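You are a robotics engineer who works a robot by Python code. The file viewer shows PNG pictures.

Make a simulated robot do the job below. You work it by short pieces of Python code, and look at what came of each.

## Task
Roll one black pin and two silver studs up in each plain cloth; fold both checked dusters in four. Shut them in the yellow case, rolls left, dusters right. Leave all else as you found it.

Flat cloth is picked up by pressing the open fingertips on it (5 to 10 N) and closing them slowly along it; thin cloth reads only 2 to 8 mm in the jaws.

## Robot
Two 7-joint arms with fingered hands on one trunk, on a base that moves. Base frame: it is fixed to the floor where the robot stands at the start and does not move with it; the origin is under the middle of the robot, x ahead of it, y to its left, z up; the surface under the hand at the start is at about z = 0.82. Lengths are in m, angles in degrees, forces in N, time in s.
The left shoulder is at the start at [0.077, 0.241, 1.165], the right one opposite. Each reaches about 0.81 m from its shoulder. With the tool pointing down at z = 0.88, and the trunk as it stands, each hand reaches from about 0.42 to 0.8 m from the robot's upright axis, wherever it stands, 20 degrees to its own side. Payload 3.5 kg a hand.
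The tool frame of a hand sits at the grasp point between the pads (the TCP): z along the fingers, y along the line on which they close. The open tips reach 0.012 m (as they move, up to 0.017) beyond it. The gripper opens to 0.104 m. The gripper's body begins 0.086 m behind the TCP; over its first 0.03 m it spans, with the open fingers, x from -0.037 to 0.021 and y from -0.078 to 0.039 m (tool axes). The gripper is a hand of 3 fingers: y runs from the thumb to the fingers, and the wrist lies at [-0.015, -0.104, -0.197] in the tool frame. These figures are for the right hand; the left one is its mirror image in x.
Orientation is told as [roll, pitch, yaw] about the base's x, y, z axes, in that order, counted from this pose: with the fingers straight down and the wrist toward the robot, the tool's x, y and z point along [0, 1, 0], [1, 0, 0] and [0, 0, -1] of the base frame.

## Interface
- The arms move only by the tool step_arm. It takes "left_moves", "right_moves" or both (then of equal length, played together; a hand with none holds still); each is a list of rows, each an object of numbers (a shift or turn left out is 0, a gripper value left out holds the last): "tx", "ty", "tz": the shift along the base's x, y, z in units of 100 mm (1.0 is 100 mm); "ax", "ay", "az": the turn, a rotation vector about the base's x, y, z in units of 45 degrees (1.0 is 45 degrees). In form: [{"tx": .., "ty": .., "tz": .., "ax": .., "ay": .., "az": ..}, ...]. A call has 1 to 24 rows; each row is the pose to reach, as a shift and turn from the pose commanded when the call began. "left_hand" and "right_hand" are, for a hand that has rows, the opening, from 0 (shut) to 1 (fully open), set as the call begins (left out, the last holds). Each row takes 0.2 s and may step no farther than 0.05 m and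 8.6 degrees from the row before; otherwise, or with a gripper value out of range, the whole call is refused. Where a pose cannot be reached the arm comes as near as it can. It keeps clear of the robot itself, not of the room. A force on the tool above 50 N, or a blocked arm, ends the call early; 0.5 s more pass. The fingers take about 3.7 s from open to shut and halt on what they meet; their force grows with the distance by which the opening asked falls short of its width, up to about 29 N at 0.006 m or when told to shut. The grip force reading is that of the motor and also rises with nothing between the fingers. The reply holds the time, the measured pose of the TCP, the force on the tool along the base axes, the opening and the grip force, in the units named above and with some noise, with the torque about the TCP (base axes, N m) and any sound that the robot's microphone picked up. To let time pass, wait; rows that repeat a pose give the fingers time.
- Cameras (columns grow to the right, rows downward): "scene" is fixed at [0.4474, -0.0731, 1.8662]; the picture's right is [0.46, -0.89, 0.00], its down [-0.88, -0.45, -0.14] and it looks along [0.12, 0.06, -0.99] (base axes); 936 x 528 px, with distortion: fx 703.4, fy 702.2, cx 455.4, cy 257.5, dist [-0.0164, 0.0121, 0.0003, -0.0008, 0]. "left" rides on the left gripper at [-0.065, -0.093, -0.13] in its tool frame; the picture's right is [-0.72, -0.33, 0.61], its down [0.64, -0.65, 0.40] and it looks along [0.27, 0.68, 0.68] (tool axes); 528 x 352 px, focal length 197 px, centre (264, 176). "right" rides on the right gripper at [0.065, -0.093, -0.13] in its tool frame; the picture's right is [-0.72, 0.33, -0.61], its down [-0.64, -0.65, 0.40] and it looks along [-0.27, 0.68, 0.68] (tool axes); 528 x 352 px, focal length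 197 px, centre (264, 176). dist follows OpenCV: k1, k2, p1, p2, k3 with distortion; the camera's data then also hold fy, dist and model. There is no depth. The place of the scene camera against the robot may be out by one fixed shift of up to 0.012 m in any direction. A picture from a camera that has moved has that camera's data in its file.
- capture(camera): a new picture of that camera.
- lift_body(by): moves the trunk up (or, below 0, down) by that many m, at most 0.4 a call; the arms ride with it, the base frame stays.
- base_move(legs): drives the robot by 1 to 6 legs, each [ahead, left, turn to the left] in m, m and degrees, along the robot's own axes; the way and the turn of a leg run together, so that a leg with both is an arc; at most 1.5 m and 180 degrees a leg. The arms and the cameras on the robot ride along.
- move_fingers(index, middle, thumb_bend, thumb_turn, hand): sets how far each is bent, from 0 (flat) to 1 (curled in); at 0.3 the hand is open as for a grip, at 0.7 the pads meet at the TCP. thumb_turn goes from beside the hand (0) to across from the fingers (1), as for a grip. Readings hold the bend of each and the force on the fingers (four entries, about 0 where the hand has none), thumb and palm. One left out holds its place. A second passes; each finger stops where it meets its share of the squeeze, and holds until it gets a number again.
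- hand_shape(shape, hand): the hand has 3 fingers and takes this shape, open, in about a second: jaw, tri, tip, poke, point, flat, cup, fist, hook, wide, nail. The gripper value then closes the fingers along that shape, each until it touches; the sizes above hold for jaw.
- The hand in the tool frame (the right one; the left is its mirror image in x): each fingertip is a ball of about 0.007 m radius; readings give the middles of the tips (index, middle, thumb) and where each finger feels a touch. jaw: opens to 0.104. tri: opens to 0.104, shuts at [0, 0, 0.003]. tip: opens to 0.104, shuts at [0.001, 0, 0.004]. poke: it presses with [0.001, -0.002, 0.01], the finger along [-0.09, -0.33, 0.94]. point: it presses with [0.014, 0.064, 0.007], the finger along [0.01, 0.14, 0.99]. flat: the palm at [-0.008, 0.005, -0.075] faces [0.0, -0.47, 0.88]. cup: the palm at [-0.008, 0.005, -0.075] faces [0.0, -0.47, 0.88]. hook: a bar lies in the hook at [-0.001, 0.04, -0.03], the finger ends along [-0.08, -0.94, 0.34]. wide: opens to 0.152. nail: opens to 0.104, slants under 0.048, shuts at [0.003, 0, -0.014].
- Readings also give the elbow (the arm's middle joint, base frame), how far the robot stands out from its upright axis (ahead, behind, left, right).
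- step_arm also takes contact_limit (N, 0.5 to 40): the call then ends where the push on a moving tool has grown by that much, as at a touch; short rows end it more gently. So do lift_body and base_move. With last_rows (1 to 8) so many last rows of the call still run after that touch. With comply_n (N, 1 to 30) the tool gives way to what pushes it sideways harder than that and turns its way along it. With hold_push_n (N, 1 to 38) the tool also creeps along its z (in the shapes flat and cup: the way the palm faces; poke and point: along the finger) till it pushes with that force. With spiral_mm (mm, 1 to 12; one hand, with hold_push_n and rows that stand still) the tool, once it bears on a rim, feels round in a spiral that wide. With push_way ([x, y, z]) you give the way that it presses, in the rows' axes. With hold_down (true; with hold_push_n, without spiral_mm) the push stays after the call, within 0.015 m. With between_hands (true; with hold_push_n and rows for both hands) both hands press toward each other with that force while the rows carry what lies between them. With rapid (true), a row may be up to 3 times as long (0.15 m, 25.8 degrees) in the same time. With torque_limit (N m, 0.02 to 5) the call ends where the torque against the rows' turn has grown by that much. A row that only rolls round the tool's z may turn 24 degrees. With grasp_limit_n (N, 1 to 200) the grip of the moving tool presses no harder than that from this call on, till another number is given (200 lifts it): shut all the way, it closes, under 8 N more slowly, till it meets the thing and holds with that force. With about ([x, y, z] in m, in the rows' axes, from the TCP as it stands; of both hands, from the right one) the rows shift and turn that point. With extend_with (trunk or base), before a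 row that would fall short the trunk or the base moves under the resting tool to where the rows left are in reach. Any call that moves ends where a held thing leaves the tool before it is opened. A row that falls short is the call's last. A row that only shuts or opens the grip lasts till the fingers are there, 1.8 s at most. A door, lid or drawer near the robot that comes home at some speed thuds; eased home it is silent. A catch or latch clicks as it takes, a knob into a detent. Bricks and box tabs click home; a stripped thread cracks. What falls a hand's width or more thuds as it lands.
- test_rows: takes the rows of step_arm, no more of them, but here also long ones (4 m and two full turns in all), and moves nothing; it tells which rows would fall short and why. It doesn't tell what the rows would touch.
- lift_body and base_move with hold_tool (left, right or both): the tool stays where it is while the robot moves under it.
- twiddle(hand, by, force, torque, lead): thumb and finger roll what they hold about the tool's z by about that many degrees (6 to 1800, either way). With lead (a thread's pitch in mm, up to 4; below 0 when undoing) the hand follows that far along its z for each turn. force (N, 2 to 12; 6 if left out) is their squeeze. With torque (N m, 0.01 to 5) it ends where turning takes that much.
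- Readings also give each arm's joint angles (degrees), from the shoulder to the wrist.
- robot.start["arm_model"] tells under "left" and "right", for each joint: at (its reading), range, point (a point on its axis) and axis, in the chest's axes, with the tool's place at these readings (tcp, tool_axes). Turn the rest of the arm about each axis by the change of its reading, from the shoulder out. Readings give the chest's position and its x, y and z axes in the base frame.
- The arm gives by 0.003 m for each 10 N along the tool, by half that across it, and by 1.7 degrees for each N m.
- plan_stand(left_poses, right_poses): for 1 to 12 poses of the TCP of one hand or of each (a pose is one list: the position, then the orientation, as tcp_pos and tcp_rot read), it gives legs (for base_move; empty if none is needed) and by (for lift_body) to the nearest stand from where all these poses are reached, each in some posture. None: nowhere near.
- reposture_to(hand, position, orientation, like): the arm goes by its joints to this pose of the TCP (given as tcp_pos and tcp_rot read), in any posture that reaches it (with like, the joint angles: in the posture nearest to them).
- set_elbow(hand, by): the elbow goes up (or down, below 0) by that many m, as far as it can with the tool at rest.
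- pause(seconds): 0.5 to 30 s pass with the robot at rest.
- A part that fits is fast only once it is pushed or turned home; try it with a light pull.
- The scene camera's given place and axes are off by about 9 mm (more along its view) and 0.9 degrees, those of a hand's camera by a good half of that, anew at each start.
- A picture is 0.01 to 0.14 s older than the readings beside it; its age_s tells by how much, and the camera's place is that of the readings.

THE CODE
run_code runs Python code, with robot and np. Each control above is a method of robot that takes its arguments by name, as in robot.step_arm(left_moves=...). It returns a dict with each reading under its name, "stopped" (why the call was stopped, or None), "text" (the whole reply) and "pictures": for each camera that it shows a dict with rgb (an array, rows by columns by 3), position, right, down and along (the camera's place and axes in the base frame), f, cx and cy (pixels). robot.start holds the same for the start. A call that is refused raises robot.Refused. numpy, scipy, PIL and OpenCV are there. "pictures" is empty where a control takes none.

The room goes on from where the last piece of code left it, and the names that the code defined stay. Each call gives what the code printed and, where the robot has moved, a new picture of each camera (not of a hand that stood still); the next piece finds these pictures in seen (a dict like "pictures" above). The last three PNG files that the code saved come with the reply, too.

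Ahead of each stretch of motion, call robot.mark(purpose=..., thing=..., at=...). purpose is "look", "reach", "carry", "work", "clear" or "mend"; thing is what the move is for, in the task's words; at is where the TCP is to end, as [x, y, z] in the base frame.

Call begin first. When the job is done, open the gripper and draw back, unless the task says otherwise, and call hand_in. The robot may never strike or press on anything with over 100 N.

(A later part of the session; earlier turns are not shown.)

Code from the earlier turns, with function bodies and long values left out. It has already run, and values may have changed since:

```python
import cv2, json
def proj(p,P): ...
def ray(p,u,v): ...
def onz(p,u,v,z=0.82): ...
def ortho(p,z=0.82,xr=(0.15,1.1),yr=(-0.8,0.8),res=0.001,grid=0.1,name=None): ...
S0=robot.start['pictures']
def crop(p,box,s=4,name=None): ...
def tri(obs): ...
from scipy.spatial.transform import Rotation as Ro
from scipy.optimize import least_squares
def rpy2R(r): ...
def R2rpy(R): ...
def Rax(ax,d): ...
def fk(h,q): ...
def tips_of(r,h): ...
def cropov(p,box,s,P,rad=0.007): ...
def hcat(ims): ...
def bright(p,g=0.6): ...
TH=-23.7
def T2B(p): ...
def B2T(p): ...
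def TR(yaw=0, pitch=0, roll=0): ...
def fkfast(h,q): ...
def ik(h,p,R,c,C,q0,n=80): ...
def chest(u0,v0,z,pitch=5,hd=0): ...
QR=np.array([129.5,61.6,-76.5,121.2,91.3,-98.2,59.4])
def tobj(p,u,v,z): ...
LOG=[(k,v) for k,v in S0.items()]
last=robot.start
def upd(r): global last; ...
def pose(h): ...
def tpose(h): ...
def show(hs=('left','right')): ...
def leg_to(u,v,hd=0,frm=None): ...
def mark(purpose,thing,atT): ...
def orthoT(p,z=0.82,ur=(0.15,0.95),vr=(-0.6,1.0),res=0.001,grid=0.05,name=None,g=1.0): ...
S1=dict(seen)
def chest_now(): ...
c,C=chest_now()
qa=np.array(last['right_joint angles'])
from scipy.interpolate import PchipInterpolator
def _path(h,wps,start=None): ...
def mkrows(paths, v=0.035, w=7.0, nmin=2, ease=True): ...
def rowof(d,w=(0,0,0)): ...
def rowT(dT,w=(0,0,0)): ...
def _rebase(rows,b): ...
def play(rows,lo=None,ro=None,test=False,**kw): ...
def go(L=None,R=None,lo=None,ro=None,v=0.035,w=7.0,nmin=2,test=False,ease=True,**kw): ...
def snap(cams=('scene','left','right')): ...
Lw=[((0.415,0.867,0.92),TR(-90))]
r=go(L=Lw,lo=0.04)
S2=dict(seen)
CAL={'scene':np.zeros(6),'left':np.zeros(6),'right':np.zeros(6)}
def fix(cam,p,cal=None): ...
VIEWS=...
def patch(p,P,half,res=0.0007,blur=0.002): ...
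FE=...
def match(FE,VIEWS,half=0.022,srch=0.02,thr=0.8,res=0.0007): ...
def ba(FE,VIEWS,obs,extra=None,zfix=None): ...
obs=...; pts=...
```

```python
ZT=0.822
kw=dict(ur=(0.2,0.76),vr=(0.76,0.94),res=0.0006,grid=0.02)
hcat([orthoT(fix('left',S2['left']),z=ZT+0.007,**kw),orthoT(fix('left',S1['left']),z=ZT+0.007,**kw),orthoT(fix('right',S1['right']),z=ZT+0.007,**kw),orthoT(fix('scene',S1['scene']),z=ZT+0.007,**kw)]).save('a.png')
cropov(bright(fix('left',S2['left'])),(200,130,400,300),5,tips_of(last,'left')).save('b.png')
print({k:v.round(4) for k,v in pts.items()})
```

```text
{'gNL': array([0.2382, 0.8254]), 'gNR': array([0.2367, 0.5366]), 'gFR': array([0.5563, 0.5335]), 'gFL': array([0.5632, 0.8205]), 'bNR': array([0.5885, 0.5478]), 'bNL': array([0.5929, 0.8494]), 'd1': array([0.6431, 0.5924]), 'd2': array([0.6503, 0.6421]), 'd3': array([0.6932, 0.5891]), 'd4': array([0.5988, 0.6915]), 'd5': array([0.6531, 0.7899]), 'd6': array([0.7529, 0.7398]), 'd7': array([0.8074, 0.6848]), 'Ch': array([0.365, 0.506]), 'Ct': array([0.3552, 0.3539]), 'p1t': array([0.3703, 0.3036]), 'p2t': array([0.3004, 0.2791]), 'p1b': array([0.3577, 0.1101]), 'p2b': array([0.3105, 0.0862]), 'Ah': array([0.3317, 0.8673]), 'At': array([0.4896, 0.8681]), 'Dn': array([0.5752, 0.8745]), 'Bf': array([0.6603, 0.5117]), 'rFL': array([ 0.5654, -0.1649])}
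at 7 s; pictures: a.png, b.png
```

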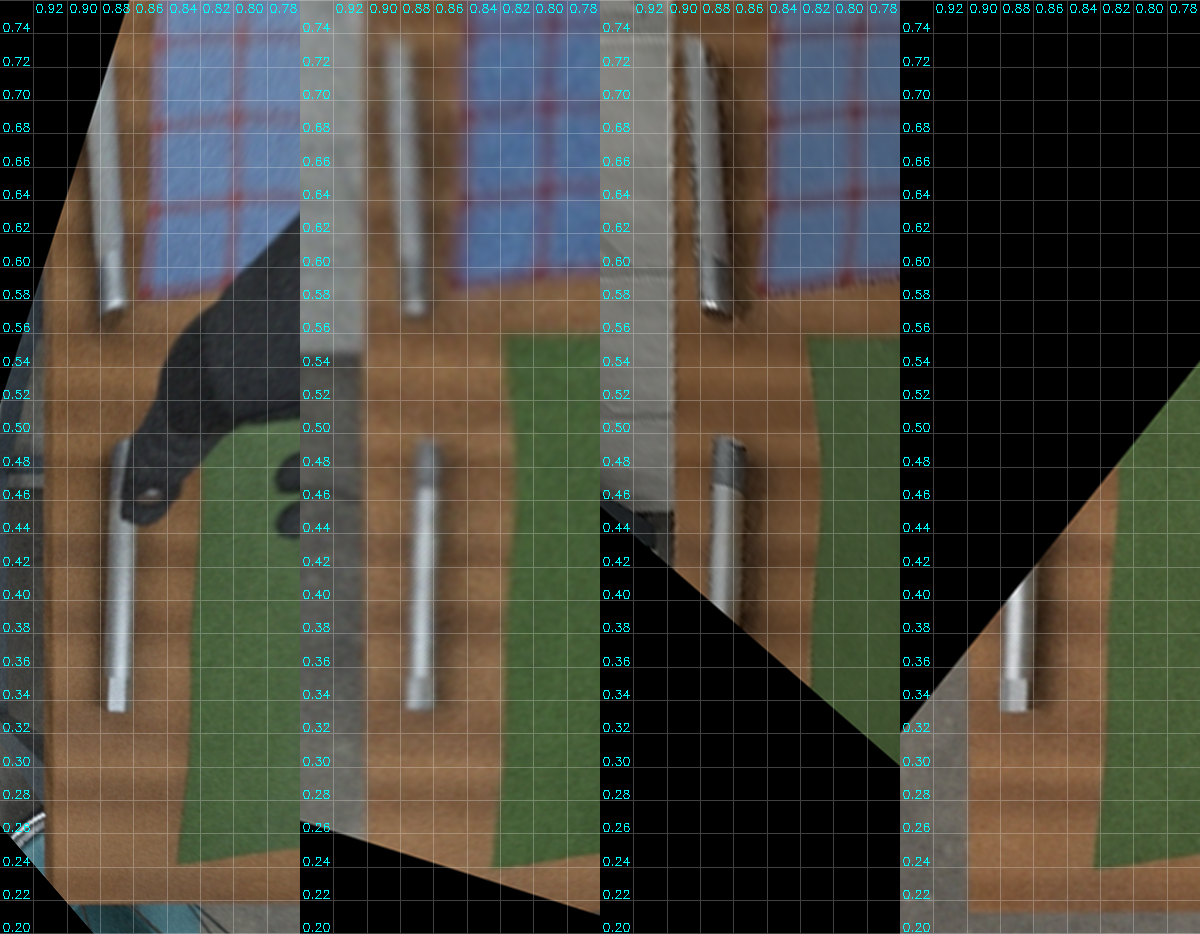

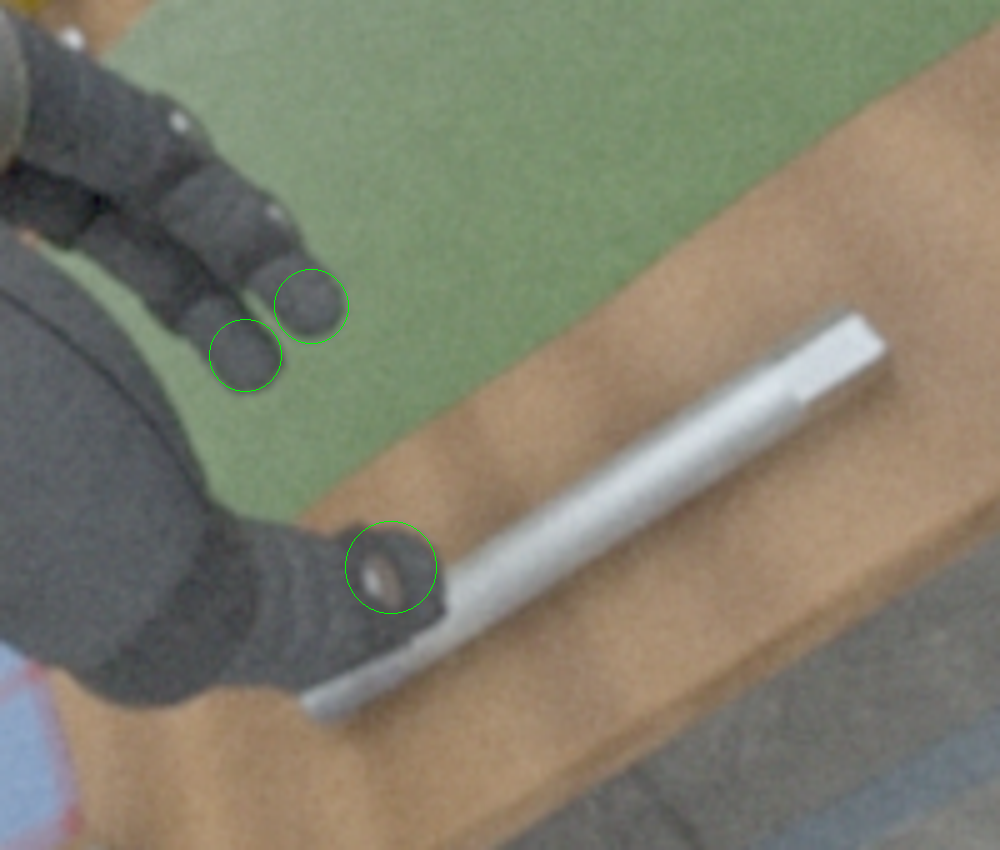

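```python
def hold_rows(h,n,d=(0,0,0)): return {h:[rowT(d)]*n}
def down_to(h,z,lim=3,step=0.004,**kw):
    p,_=tpose(h); n=int(np.ceil((p[2]-z)/step)); return play({h:[rowT((0,0,-(p[2]-z)*(i+1)/n)) for i in range(n)]},contact_limit=lim,**kw)
mark('reach','silver stud left of the green cloth',(0.413,0.867,0.834))
go(L=[((0.413,0.867,0.846),TR(-91))]); show(['left'])
r=down_to('left',0.826); show(['left']); print(r['left_finger forces'], tips_of(last,'left')[:,2]); print(r['text'][-500:])
```

```text
left T [0.4134 0.8668 0.8452] ypr [-91.    0.1   0.1] F [-0.7 -0.3  0.6] open 0.039 grip 0.0 q [ 79  35 -76  60 110 -72 -75]
t 8.3 base [-0.1599  0.6666] 0.4 stopped None
STOPPED: stopped in row 5 (left hand): the force on the tool changed by as much as was asked; the commanded pose now lies on the row's line, as far along as the tool got
left T [0.4136 0.8667 0.832 ] ypr [-91.1   0.2   0.1] F [-0.5 -0.9  1.9] open 0.0392 grip 0.1 q [ 77  34 -75  58 110 -71 -77]
t 10.0 base [-0.1599  0.6666] 0.4 stopped stopped in row 5 (left hand): the force on the tool changed by as much as was asked; the commanded pose now lies on the row's line, as far along as the tool got
[0.4, 0.1, 0.0, 0.0, 0.1, 0.0] [0.8278 0.8279 0.8298]
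25, 0.136, 1.256]
left joints allow a turn about the tool's z of: [30.0, -220.0]
trunk travel left (down, up): [-0.262, 0.492]
robot x, y, heading: [0.1215, 0.6747, -23.3]
stands out: [0.63, 0.24, 0.45, 0.56]
chest position: [0.1741, 0.6517, 1.1684]
chest axes: [[0.9047, -0.3951, -0.1594], [0.4002, 0.9164, 0.0], [0.146, -0.0638, 0.9872]]
stopped in row 5 (left hand): the force on the tool changed by as much as was asked; the commanded pose now lies on the row's line, as far along as the tool got
at 10 s; pictures: scene, left
```

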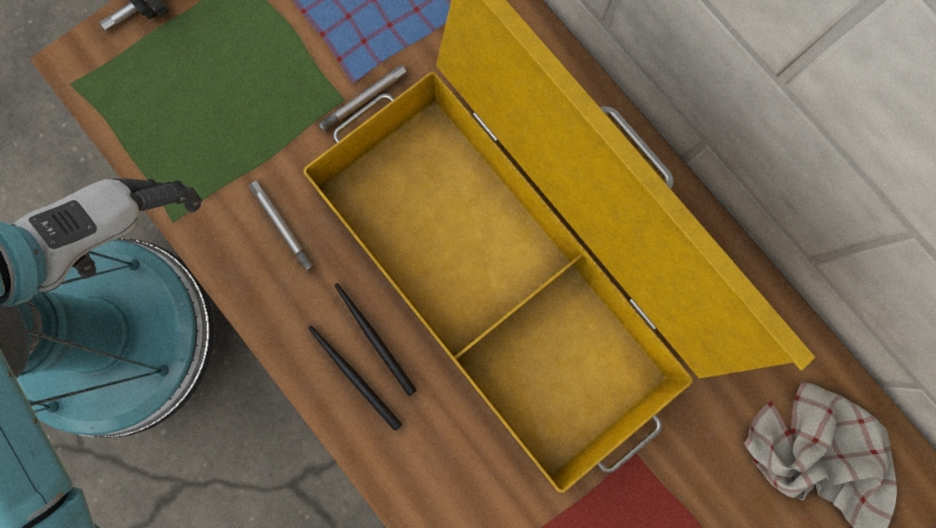

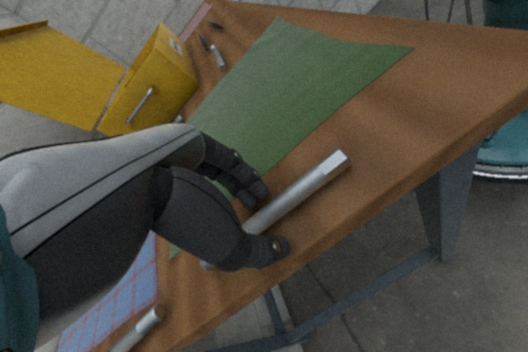

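```python
ZT=0.8205
play(hold_rows('left',4),lo=0,grasp_limit_n=20); show(['left']); print(last['left_finger forces'],last['left_fingertips'])
mark('carry','silver stud to the green cloth',(0.315,0.68,0.84))
go(L=[((0.413,0.867,0.875),TR(-91))],v=0.015); show(['left']); print(last['left_finger forces'],last['left_fingertips'])
```

```text
left T [0.4138 0.8671 0.832 ] ypr [-91.    0.2   0.1] F [-0.5  0.4  1.1] open 0.0112 grip 19.5 q [ 78  34 -75  58 109 -71 -77]
t 12.3 base [-0.1599  0.6666] 0.4 stopped None
[11.8, 6.6, 0.0, 0.1, 19.7, 0.0] [[-0.0057, 0.0128, 0.0047], [0.012, 0.0139, 0.0031], [0.0, -0.0116, 0.0036]]
left T [0.413  0.8668 0.8747] ypr [-91.    0.2   0.1] F [-0.5 -0.1 -1.9] open 0.011 grip 20.0 q [ 81  36 -74  63 109 -74 -72]
t 13.6 base [-0.1599  0.6666] 0.4 stopped None
[11.6, 6.8, 0.0, 0.0, 18.3, 0.0] [[-0.0057, 0.0128, 0.0047], [0.0118, 0.0137, 0.0048], [0.0, -0.0116, 0.0036]]
at 14 s; pictures: scene, left
```

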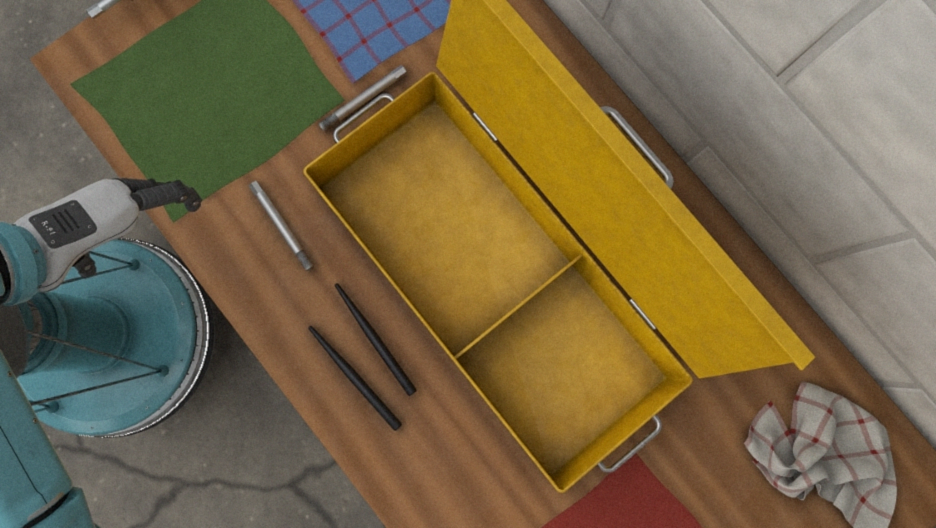

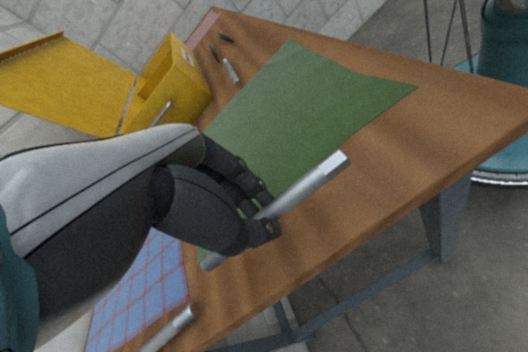

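```python
mark('carry','silver stud to the green cloth',(0.333,0.677,0.835))
Lw=[((0.36,0.75,0.89),TR(-40)),((0.334,0.680,0.865),TR(-3)),((0.333,0.677,0.843),TR(0))]
t=go(L=Lw,test=True)
if 'every row' in t:
    go(L=Lw); show(['left'])
    down_to('left',0.829,lim=3,step=0.003); show(['left'])
```

```text
15 rows: every row is in reach
left fingertips at the last pose, as now bent (base frame): [[0.586, 0.475, 0.839], [0.594, 0.491, 0.839], [0.566, 0.491, 0.84]]
left T [0.3319 0.6765 0.8429] ypr [ 0.2  0.1 -0.1] F [-0.3 -0.3 -1.5] open 0.0111 grip 20.2 q [ 75  17 -88 105  30 -90  87]
t 17.1 base [-0.1599  0.6666] 0.4 stopped None
STOPPED: stopped in row 5 (left hand): the force on the tool changed by as much as was asked; the commanded pose now lies on the row's line, as far along as the tool got
left T [0.3333 0.6771 0.8331] ypr [ 0.1  0.1 -0.1] F [-0.9 -0.1 -0.5] open 0.0108 grip 19.8 q [ 74  17 -88 104  29 -88  87]
t 18.8 base [-0.1599  0.6666] 0.4 stopped stopped in row 5 (left hand): the force on the tool changed by as much as was asked; the commanded pose now lies on the row's line, as far along as the tool got
at 19 s; pictures: scene, left
```

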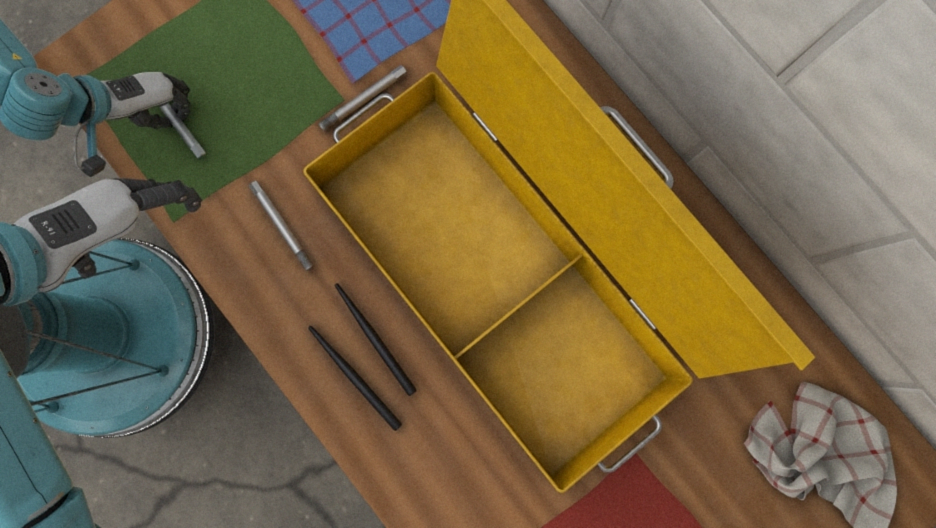

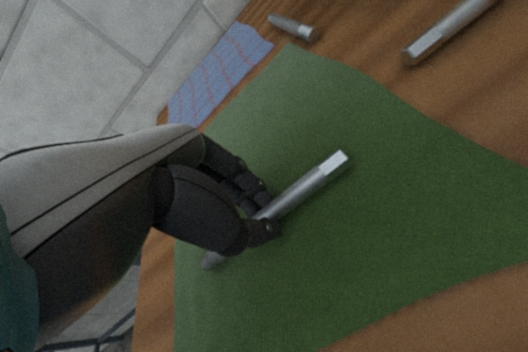

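```python
def base_T():
    x,y,hd=last['robot x, y, heading']; p=B2T([x,y,0]); return p[0],p[1],hd-TH
def pre(pT,R,stand):
    # pose to take now so that after driving to stand the tool is at pT,R
    u,v,hd=base_T(); dR=Rax([0,0,1],hd-stand[2])
    return (np.array([u,v,0])+dR@(np.array(pT)-np.array([stand[0],stand[1],0])), dR@R)
def drive(*stands,**kw):
    legs=[]; frm=None
    for st_ in stands:
        legs.append(leg_to(*st_,frm=frm)); b=T2B([st_[0],st_[1],0]); frm=(b[0],b[1],st_[2]+TH)
    r=upd(robot.base_move(legs=legs,**kw))
    if r['stopped']: print('STOPPED',r['stopped'])
    return r
stand=(-0.03,0.68,-25)
pw=pre((0.645,0.879,0.90),TR(-86),stand); print(pw[0])
mark('clear','silver stud on the green cloth',(0.333,0.677,0.87))
play({'left':[rowT((0,0,0.001)),rowT((0,0,0.0015)),rowT((0,0,0.002))]},lo=0.032)
Lw=[((0.335,0.68,0.875),TR(0)),pw]
t=go(L=Lw,test=True)
if 'every row' in t:
    mark('reach','silver stud beside the blue duster',(0.645,0.879,0.90))
    go(L=Lw); drive(stand); show()
```

```text
[0.3645 1.1359 0.9   ]
19 rows: every row is in reach
left fingertips at the last pose, as now bent (base frame): [[0.786, 0.871, 0.896], [0.803, 0.872, 0.896], [0.788, 0.917, 0.897]]
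left T [0.6429 0.8784 0.9004] ypr [-86.   -0.1  -0.1] F [-0.6 -0.1  1.2] open 0.0296 grip 0.0 q [ 80  67 -73  62 120 -72 -74]
right T [0.2491 0.2648 1.1898] ypr [-25.4   0.1   0. ] F [ 0.1 -0.3 -0.2] open 0.1036 grip 0.0 q [ 130   62  -76  121  -89   98 -121]
t 26.1 base [-0.0314  0.6781] -25.3 stopped None
at 26 s; pictures: scene, right, left
```

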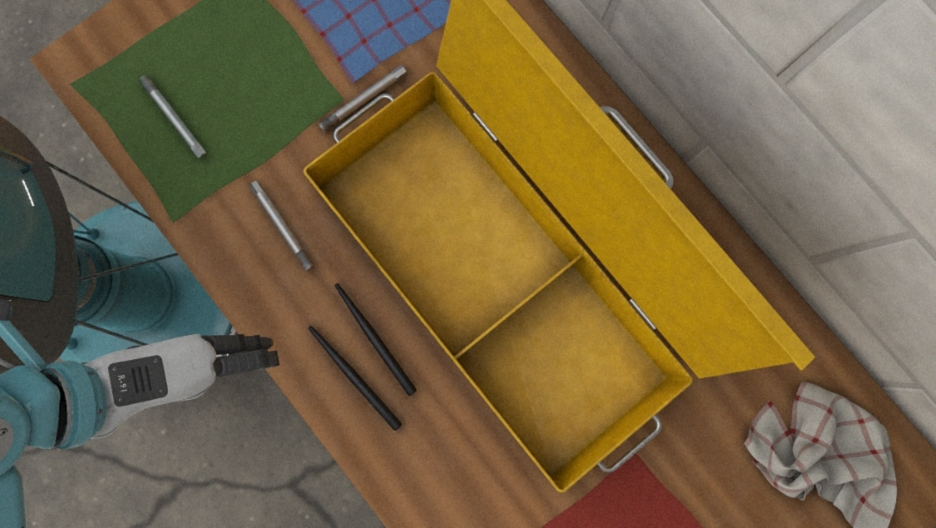

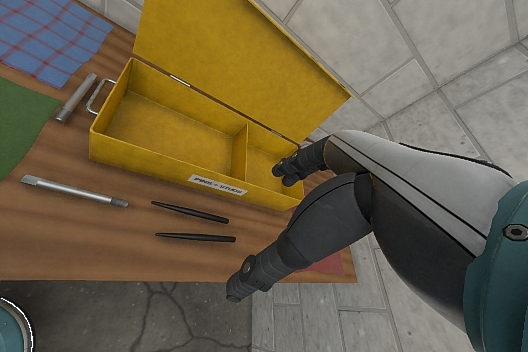

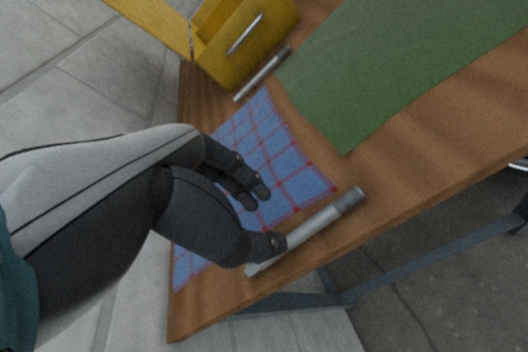

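```python
S3=dict(seen)
VIEWS+= [('left',S3['left']),('right',S3['right'])]
FE2=[f for f in FE if f[0] not in('Ah','At')]
obs=match(FE2,VIEWS); pts,dz=ba(FE2,VIEWS,obs,zfix=ZT)
print([sum(1 for o in obs if o[1]==j) for j in range(len(VIEWS))])
hcat([orthoT(fix('left',S3['left']),z=ZT+0.007,ur=(0.5,0.78),vr=(0.8,0.94),res=0.0004,grid=0.02),orthoT(fix('scene',S3['scene']),z=ZT+0.008,ur=(0.2,0.48),vr=(0.5,0.86),res=0.0004,grid=0.02)]).save('a.png')
```

```text
scene [ 0.  -1.  -8.9] [ 0.5   0.16 -0.23]
left [2.5 0.2 3.9] [ 0.18  0.09 -0.28]
right [-3.3 -1.8 -1.7] [-0.18 -0.16  0.07]
dz 0.0005577686665271009 n 87 med 0.3450051918268913 bad [('gFR', 2, [-1.9, 1.8]), ('bNL', 1, [2.1, 2.2]), ('bNL', 5, [2.3, 0.1]), ('bNL', 6, [0.3, 1.7])]
[18, 18, 13, 12, 3, 7, 7, 11]
at 26 s; pictures: a.png
```

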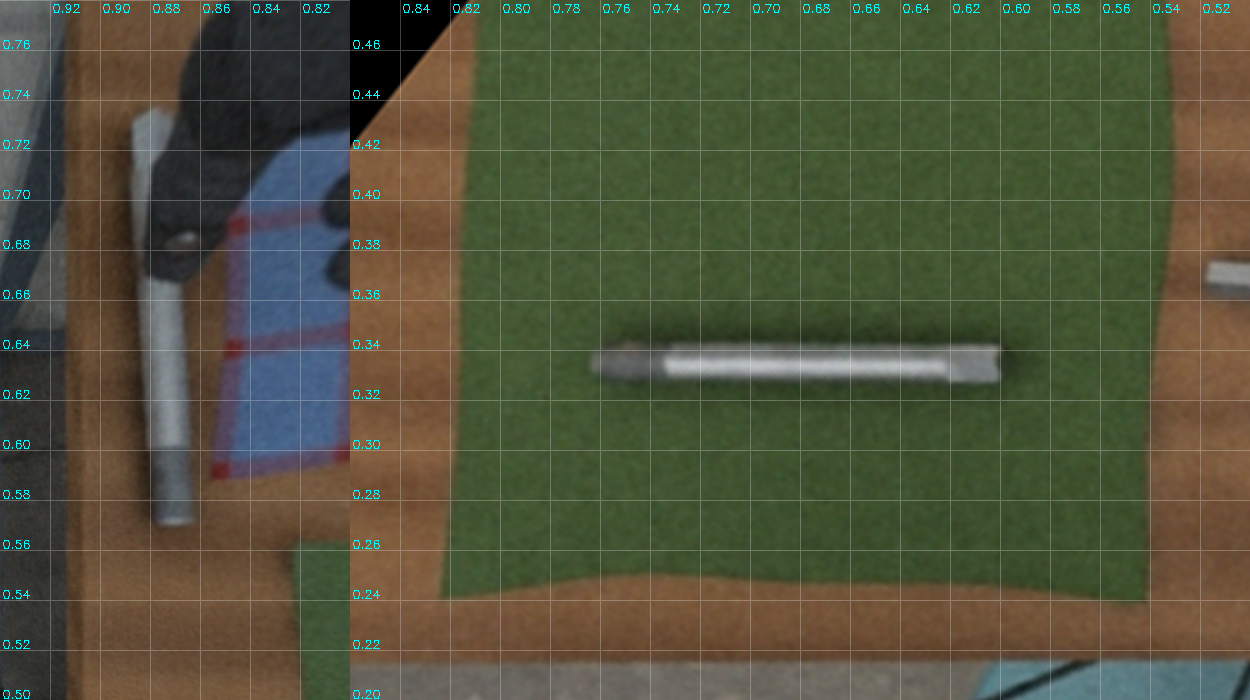

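```python
mark('reach','silver stud beside the blue duster',(0.651,0.876,0.833))
go(L=[((0.651,0.8765,0.86),TR(-87)),((0.651,0.8765,0.833),TR(-87))],lo=0.025,v=0.02); show(['left'])
play(hold_rows('left',3),lo=0,grasp_limit_n=20); show(['left']); print(last['left_finger forces'],last['left_fingertips'])
mark('carry','second silver stud to the green cloth',(0.349,0.677,0.848))
go(L=[((0.651,0.8765,0.88),TR(-87))],v=0.02); show(['left']); print(last['left_finger forces'],last['left_fingertips'])
```

```text
left T [0.6518 0.8761 0.8325] ypr [-86.8  -0.2  -0.2] F [-0.8 -0.2  1.5] open 0.0271 grip 0.0 q [ 72  60 -72  50 122 -70 -84]
t 27.4 base [-0.0311  0.6781] -25.3 stopped None
left T [0.6518 0.8765 0.8322] ypr [-86.8  -0.1  -0.2] F [-0.3 -1.1  1.4] open 0.0145 grip 19.8 q [ 72  60 -72  50 122 -70 -84]
t 28.9 base [-0.0311  0.6781] -25.3 stopped None
[10.9, 5.7, 0.1, 0.1, 17.0, 0.0] [[-0.0059, 0.0133, 0.0036], [0.011, 0.0133, 0.0034], [0.0005, -0.0122, 0.0019]]
left T [0.6514 0.8764 0.8809] ypr [-87.3   0.3   0.1] F [ 0.2 -0.5 -1. ] open 0.0143 grip 20.2 q [ 77  64 -71  56 118 -73 -78]
t 30.2 base [-0.0311  0.6781] -25.3 stopped None
[11.0, 5.8, 0.0, 0.0, 16.6, 0.1] [[-0.0059, 0.0133, 0.0036], [0.011, 0.0133, 0.0034], [-0.0003, -0.0116, 0.0024]]
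at 30 s; pictures: scene, left
```

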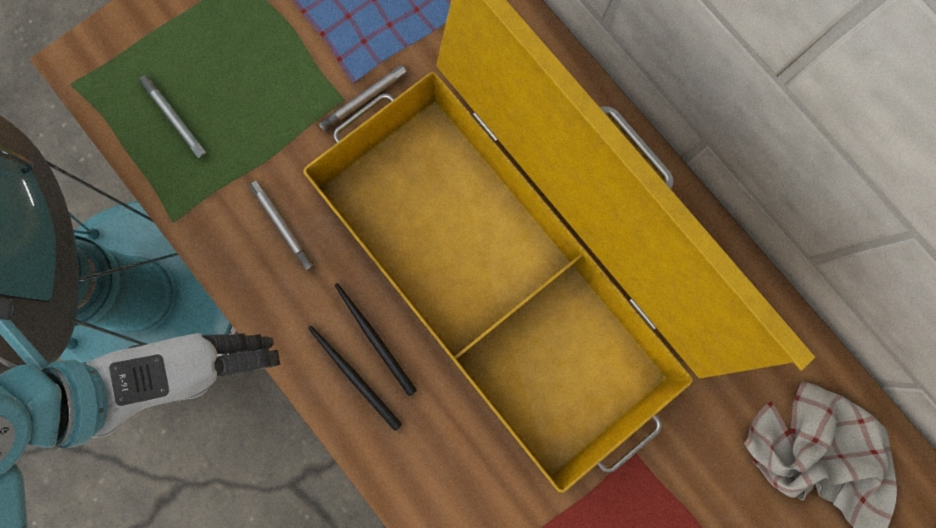

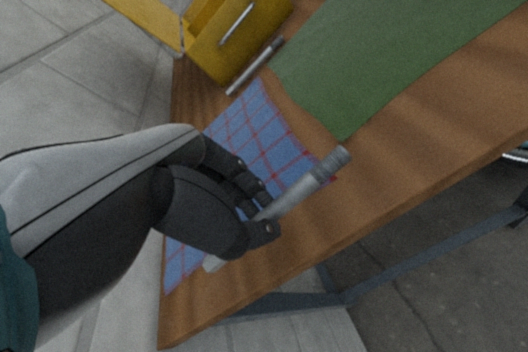

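```python
STG=(-0.16,0.675,0)
mark('carry','second silver stud to the green cloth',(0.349,0.677,0.848))
drive(STG); show(['left'])
Lw=[((0.352,0.70,0.875),TR(-10)),((0.3495,0.677,0.856),TR(0))]
go(L=Lw); show(['left'])
S4=snap(('left','scene'))
def rod_in_hand(h,p):
    pass
hcat([orthoT(fix('left',S4['left']),z=ZT+0.008,ur=(0.26,0.42),vr=(0.55,0.8),res=0.0004,grid=0.02),orthoT(fix('left',S4['left']),z=tpose('left')[0][2]-0.0035,ur=(0.26,0.42),vr=(0.55,0.8),res=0.0004,grid=0.02)]).save('a.png')
```

```text
left T [0.3744 1.1445 0.8804] ypr [-62.1   0.3   0.1] F [-1.2 -0.4 -1.5] open 0.014 grip 20.4 q [ 77  64 -71  57 118 -73 -78]
t 32.4 base [-0.158  0.675] -0.1 stopped None
left T [0.3491 0.6763 0.8565] ypr [-0.  -0.2 -0.1] F [-0.4 -0.5 -1. ] open 0.0139 grip 20.2 q [ 74  15 -83 102  30 -90  83]
t 35.9 base [-0.1581  0.675 ] -0.1 stopped None
at 36 s; pictures: scene, right, left, a.png
```

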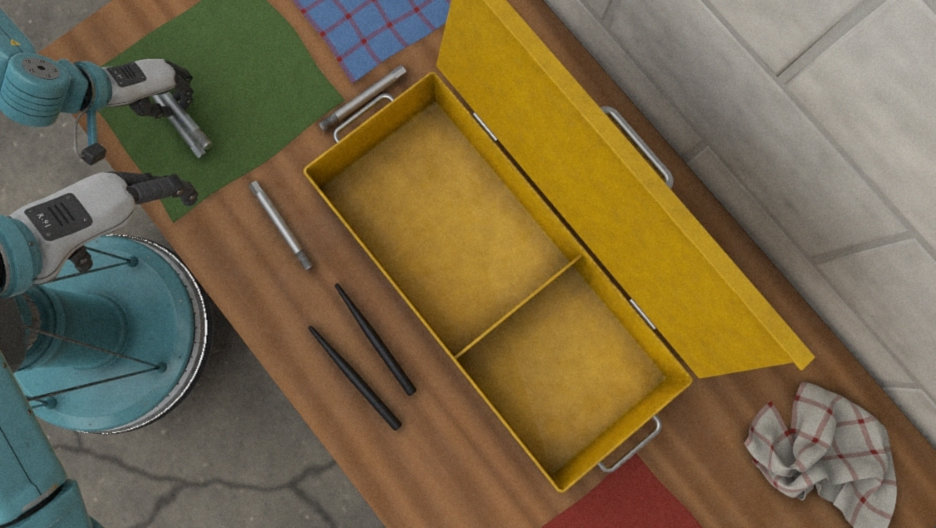

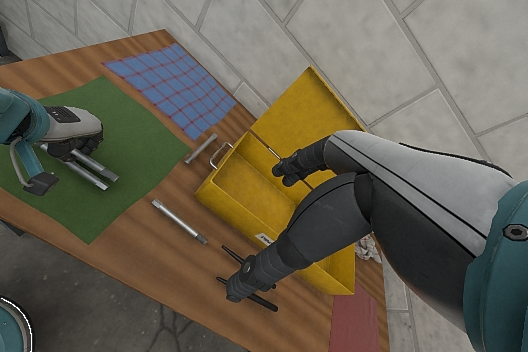

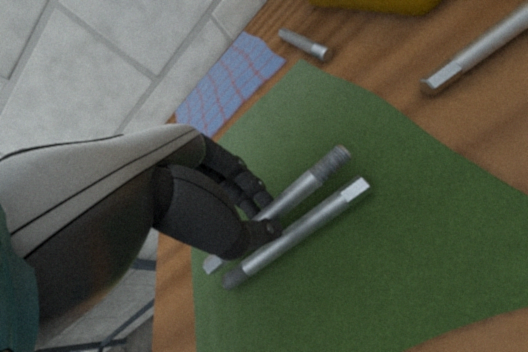

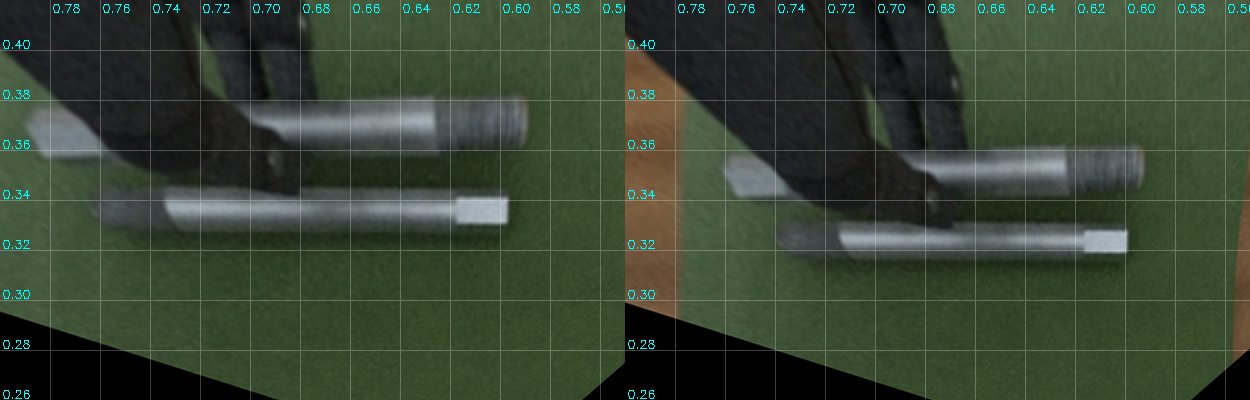

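```python
go(L=[((0.350,0.677,0.852),TR(-1.0,-8))],v=0.01)
down_to('left',0.838,lim=3,step=0.002); show(['left'])
mark('clear','silver studs on the green cloth',(0.33,0.78,0.93))
play(hold_rows('left',3,(0,0,0.0005)),lo=0.022); show(['left'])
go(L=[((0.348,0.68,0.875),TR(-1,-8)),((0.30,0.80,0.93),TR(-10))]); show(['left'])
```

```text
STOPPED: stopped in row 3 (left hand): the force on the tool changed by as much as was asked; the commanded pose now lies on the row's line, as far along as the tool got
left T [0.3497 0.6774 0.8503] ypr [-1.2 -7.6  0.2] F [-0.3 -1.  -0.7] open 0.0139 grip 20.2 q [ 73  16 -87 106  20 -90  86]
t 38.1 base [-0.1581  0.675 ] -0.1 stopped stopped in row 3 (left hand): the force on the tool changed by as much as was asked; the commanded pose now lies on the row's line, as far along as the tool got
left T [0.3499 0.6773 0.8511] ypr [-1.2 -7.6  0.1] F [-0.3 -1.3  2.9] open 0.0217 grip 0.0 q [ 73  16 -87 106  20 -90  86]
t 39.4 base [-0.1581  0.675 ] -0.1 stopped None
left T [0.2999 0.8005 0.9294] ypr [-9.9 -0.2 -0. ] F [-0.3  0.1  1.1] open 0.0237 grip 0.0 q [ 77  44 -75 131  42 -88  71]
t 41.3 base [-0.1581  0.675 ] -0.1 stopped None
at 41 s; pictures: scene, left
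```

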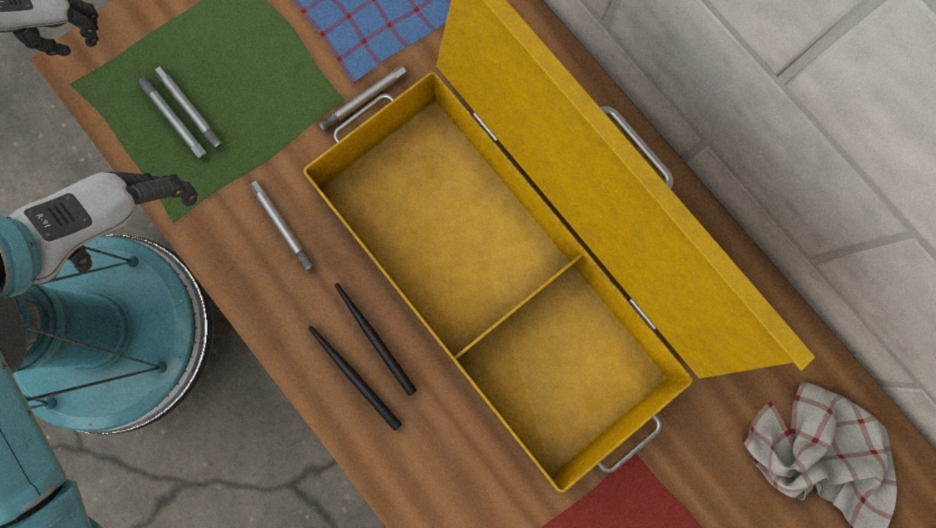

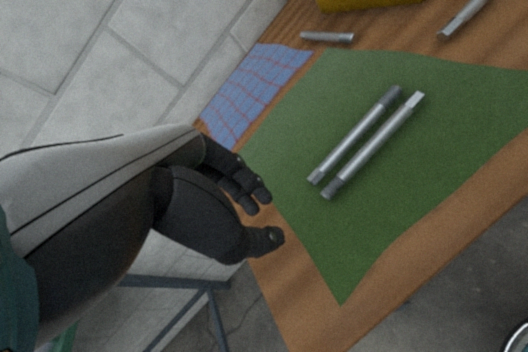

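```python
S5=dict(seen)
hcat([orthoT(fix('left',S5['left']),z=ZT+0.008,ur=(0.22,0.42),vr=(0.52,0.84),res=0.0005,grid=0.02),orthoT(fix('scene',S5['scene']),z=ZT+0.008,ur=(0.22,0.42),vr=(0.52,0.84),res=0.0005,grid=0.02)]).save('a.png')
orthoT(fix('scene',S5['scene']),z=ZT+0.007,ur=(0.26,0.42),vr=(0.06,0.54),res=0.0004,grid=0.02,g=0.6).save('b.png')
c,C=chest_now(); qa=np.array(last['right_joint angles'])
tgt=(0.305,0.165,0.95); Rt=TR(3)
qb,err,mg,P=ik('right',T2B(tgt),Rt,c,C,[84,87,-101,104,60,-32,34]); print(qb.round(),err,mg)
for t in np.linspace(0,1,11):
    q=qa+(qb-qa)*t; x,Rx,P,A=fkfast('right',q); x=C@x+c; Rx=C@Rx
    print(round(t,1),B2T(x).round(3),'cam',B2T(x+Rx@np.array([0.065,-0.093,-0.13])).round(3),'wrist',B2T(C@P[5]+c).round(3))
```

```text
[ 91.  95. -86. 103.  85. -49.   7.] 2.6855950354269076e-06 40.85063029705786
0.0 [0.272 0.42  1.189] cam [0.18  0.485 1.319] wrist [0.168 0.405 1.387]
0.1 [0.249 0.484 1.179] cam [0.193 0.483 1.343] wrist [0.189 0.381 1.368]
0.2 [0.234 0.531 1.212] cam [0.224 0.458 1.368] wrist [0.206 0.356 1.348]
0.3 [0.248 0.545 1.271] cam [0.268 0.409 1.375] wrist [0.22  0.33  1.325]
0.4 [0.296 0.516 1.325] cam [0.312 0.346 1.35 ] wrist [0.231 0.304 1.3  ]
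0.5 [0.363 0.447 1.345] cam [0.34  0.284 1.294] wrist [0.237 0.277 1.274]
0.6 [0.424 0.356 1.313] cam [0.339 0.238 1.22 ] wrist [0.238 0.25  1.247]
0.7 [0.455 0.264 1.234] cam [0.313 0.216 1.149] wrist [0.236 0.223 1.221]
0.8 [0.442 0.195 1.128] cam [0.273 0.214 1.101] wrist [0.229 0.196 1.195]
0.9 [0.387 0.162 1.024] cam [0.235 0.221 1.08 ] wrist [0.217 0.17  1.17 ]
1.0 [0.305 0.165 0.95 ] cam [0.209 0.225 1.08 ] wrist [0.202 0.145 1.147]
at 41 s; pictures: a.png, b.png
```

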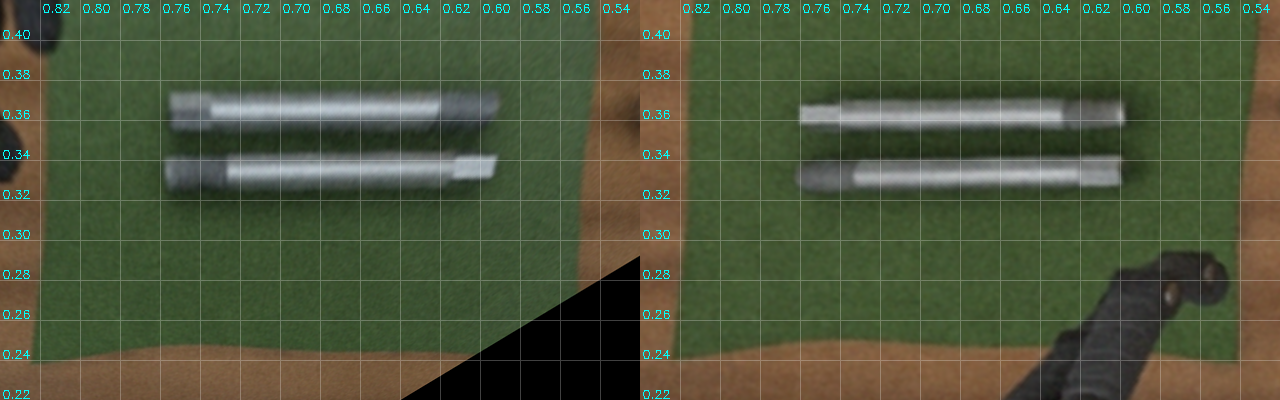

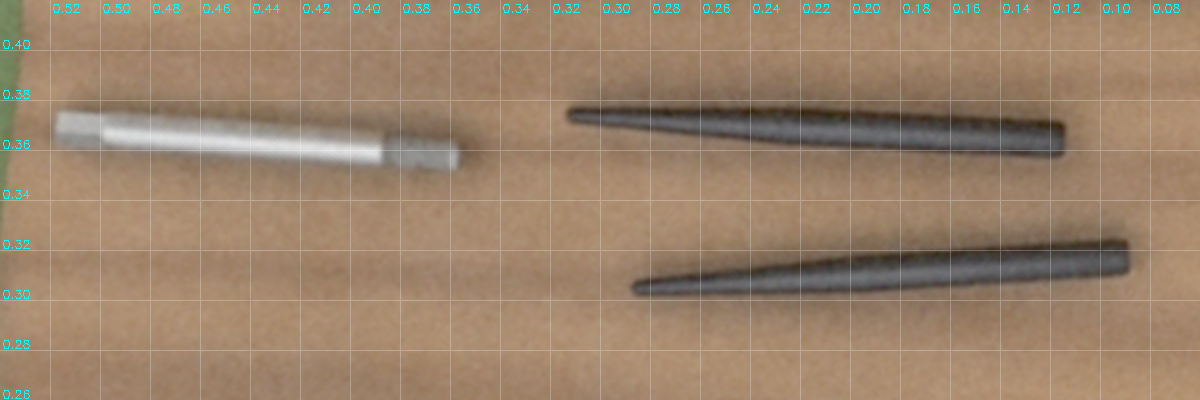

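```python
tgt=(0.308,0.178,0.92); Rt=TR(3.5)
qb,err,mg,P=ik('right',T2B(tgt),Rt,c,C,[84,87,-101,104,60,-32,34])
mark('reach','black pin',tgt)
try:
    r=upd(robot.reposture_to(hand='right',position=[float(x) for x in T2B(tgt)],orientation=[float(x) for x in R2rpy(Rt)],like=[float(x) for x in qb])); show()
except robot.Refused as e: print('refused',e)
```

```text
left T [0.3003 0.8003 0.9295] ypr [-9.8 -0.2  0.1] F [ 0.1 -0.2  0.6] open 0.0237 grip 0.0 q [ 77  44 -75 131  42 -89  72]
right T [0.3075 0.1779 0.9198] ypr [ 3.6 -0.2  0.2] F [0.3 0.  0.4] open 0.1037 grip 0.1 q [ 83  93 -84 104  82 -43  10]
t 45.3 base [-0.1581  0.675 ] -0.1 stopped None
at 45 s; pictures: scene, right
```

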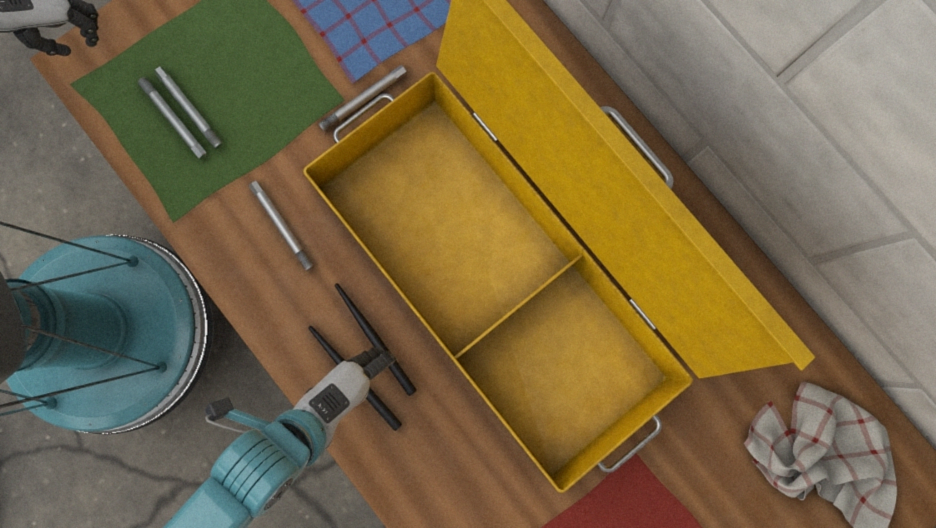

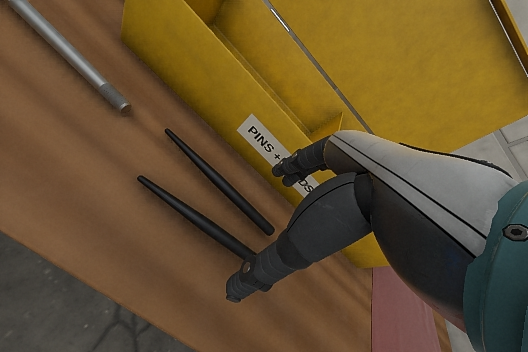

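```python
S6=dict(seen)
hcat([cropov(bright(fix('right',S6['right'])),(255,150,315,200),10,tips_of(last,'right')),cropov(bright(fix('left',S5['left'])),(225,170,295,220),10,tips_of(last,'left'))]).save('a.png')
orthoT(fix('right',S6['right']),z=ZT+0.007,ur=(0.26,0.42),vr=(0.06,0.54),res=0.0004,grid=0.02,g=0.6).save('b.png')
print(proj(fix('right',S6['right']),tips_of(last,'right')),proj(fix('left',S5['left']),tips_of(last,'left')))
```

```text
[[276.5282 170.8662]
 [287.1188 181.49  ]
 [233.9084 289.0626]] [[264.1985 198.5901]
 [251.2195 208.714 ]
 [274.9515 236.7104]]
at 45 s; pictures: a.png, b.png
```

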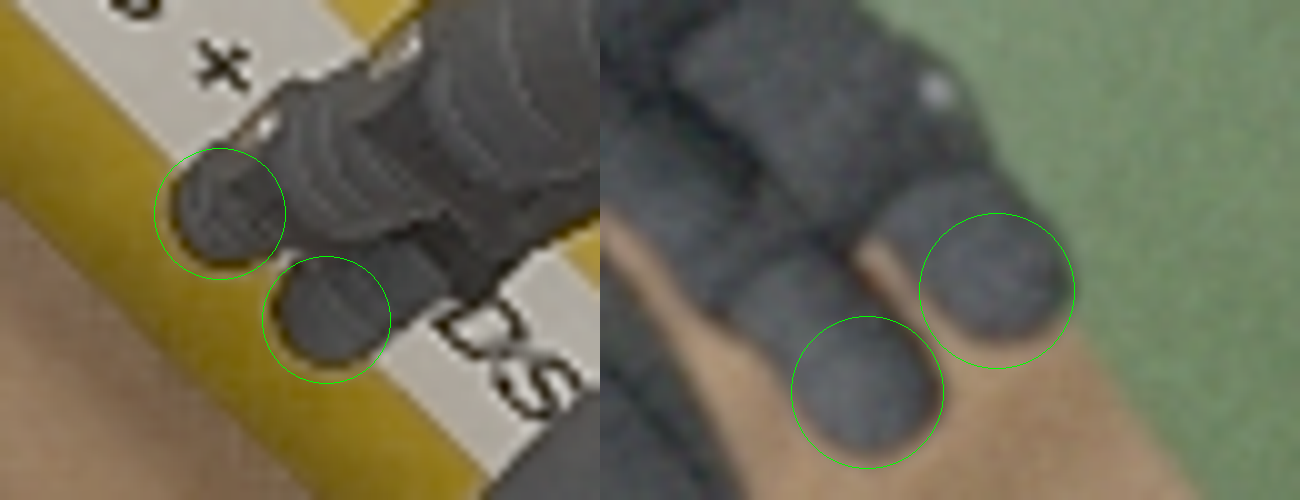

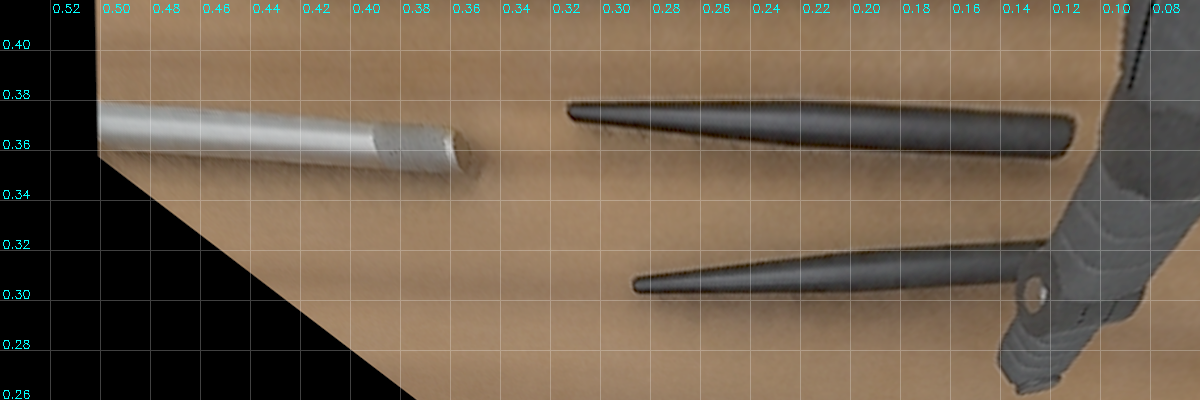

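```python
mark('reach','black pin',(0.313,0.177,0.833))
go(R=[((0.313,0.177,0.87),TR(3.5)),((0.313,0.177,0.8325),TR(3.5))],ro=0.032,nmin=14); show(['right'])
play(hold_rows('right',4),ro=0,grasp_limit_n=20); show(['right']); print(last['right_finger forces'],last['right_fingertips'])
mark('carry','black pin to the green cloth',(0.349,0.666,0.848))
go(R=[((0.313,0.177,0.88),TR(3.5))],v=0.02); show(['right']); print(last['right_finger forces'],last['right_fingertips'])
```

```text
right T [0.3135 0.1772 0.8332] ypr [ 3.6  0.2 -0.2] F [ 0.   0.  -0.1] open 0.0321 grip 0.0 q [ 74  87 -90  98  76 -30  14]
t 48.4 base [-0.1581  0.675 ] -0.1 stopped None
right T [0.3133 0.1773 0.833 ] ypr [ 3.6  0.2 -0.2] F [-0.9  0.3  1.4] open 0.0068 grip 20.1 q [ 74  87 -90  98  76 -30  14]
t 50.5 base [-0.1581  0.675 ] -0.1 stopped None
[14.0, 6.5, 0.0, 0.0, 20.9, 0.0] [[0.007, 0.0079, 0.005], [-0.0096, 0.0102, 0.0048], [0.0001, -0.0163, 0.0027]]
right T [0.3129 0.1767 0.8802] ypr [ 3.6  0.1 -0.2] F [ 0.3 -0.2 -2.7] open 0.0065 grip 19.9 q [ 78  90 -85 101  79 -37  12]
t 51.7 base [-0.1581  0.675 ] -0.1 stopped None
[15.7, 5.3, 0.0, 0.0, 19.9, 0.1] [[0.0026, 0.0091, 0.0055], [-0.01, 0.0088, 0.0026], [0.0001, -0.0163, 0.0027]]
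at 52 s; pictures: scene, right
```

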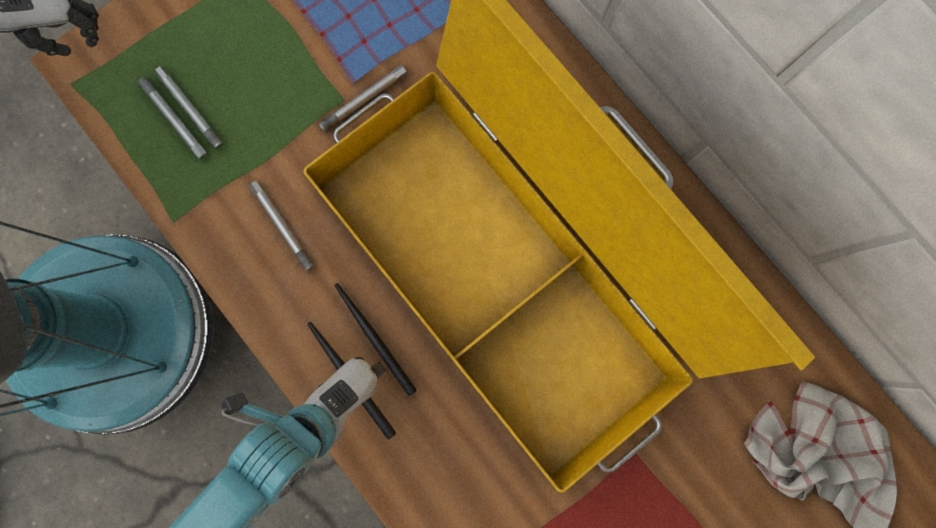

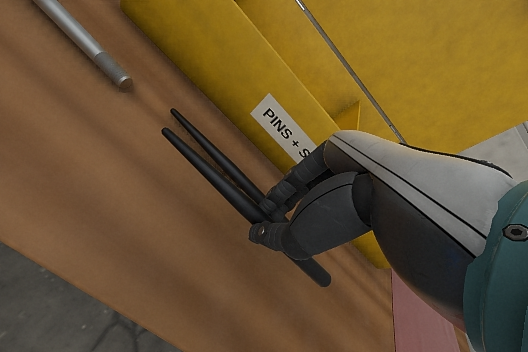

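```python
Rw=[((0.335,0.45,0.89),TR(2)),((0.352,0.655,0.872),TR(0.5)),((0.353,0.667,0.857),TR(0.5))]
t=go(R=Rw,test=True)
if 'every row' in t:
    go(R=Rw); show()
    S7=snap(('right','left'))
    hcat([orthoT(fix('right',S7['right']),z=ZT+0.008,ur=(0.26,0.42),vr=(0.55,0.8),res=0.0004,grid=0.02),orthoT(fix('right',S7['right']),z=tpose('right')[0][2]-0.005,ur=(0.26,0.42),vr=(0.55,0.8),res=0.0004,grid=0.02)]).save('a.png')
```

```text
16 rows: every row is in reach
right fingertips at the last pose, as now bent (base frame): [[0.601, 0.467, 0.852], [0.596, 0.456, 0.853], [0.577, 0.475, 0.853]]
left T [0.3003 0.8001 0.9296] ypr [-9.9 -0.2  0.1] F [-0.9 -0.   1.4] open 0.0237 grip 0.0 q [ 78  44 -75 131  42 -89  72]
right T [0.3531 0.6681 0.8562] ypr [ 0.2 -0.2  0.3] F [-0.1 -0.4 -1.8] open 0.0065 grip 20.1 q [ 80  16 -90 102  34 -86  87]
t 55.4 base [-0.1581  0.675 ] -0.1 stopped None
at 55 s; pictures: scene, right, a.png
```

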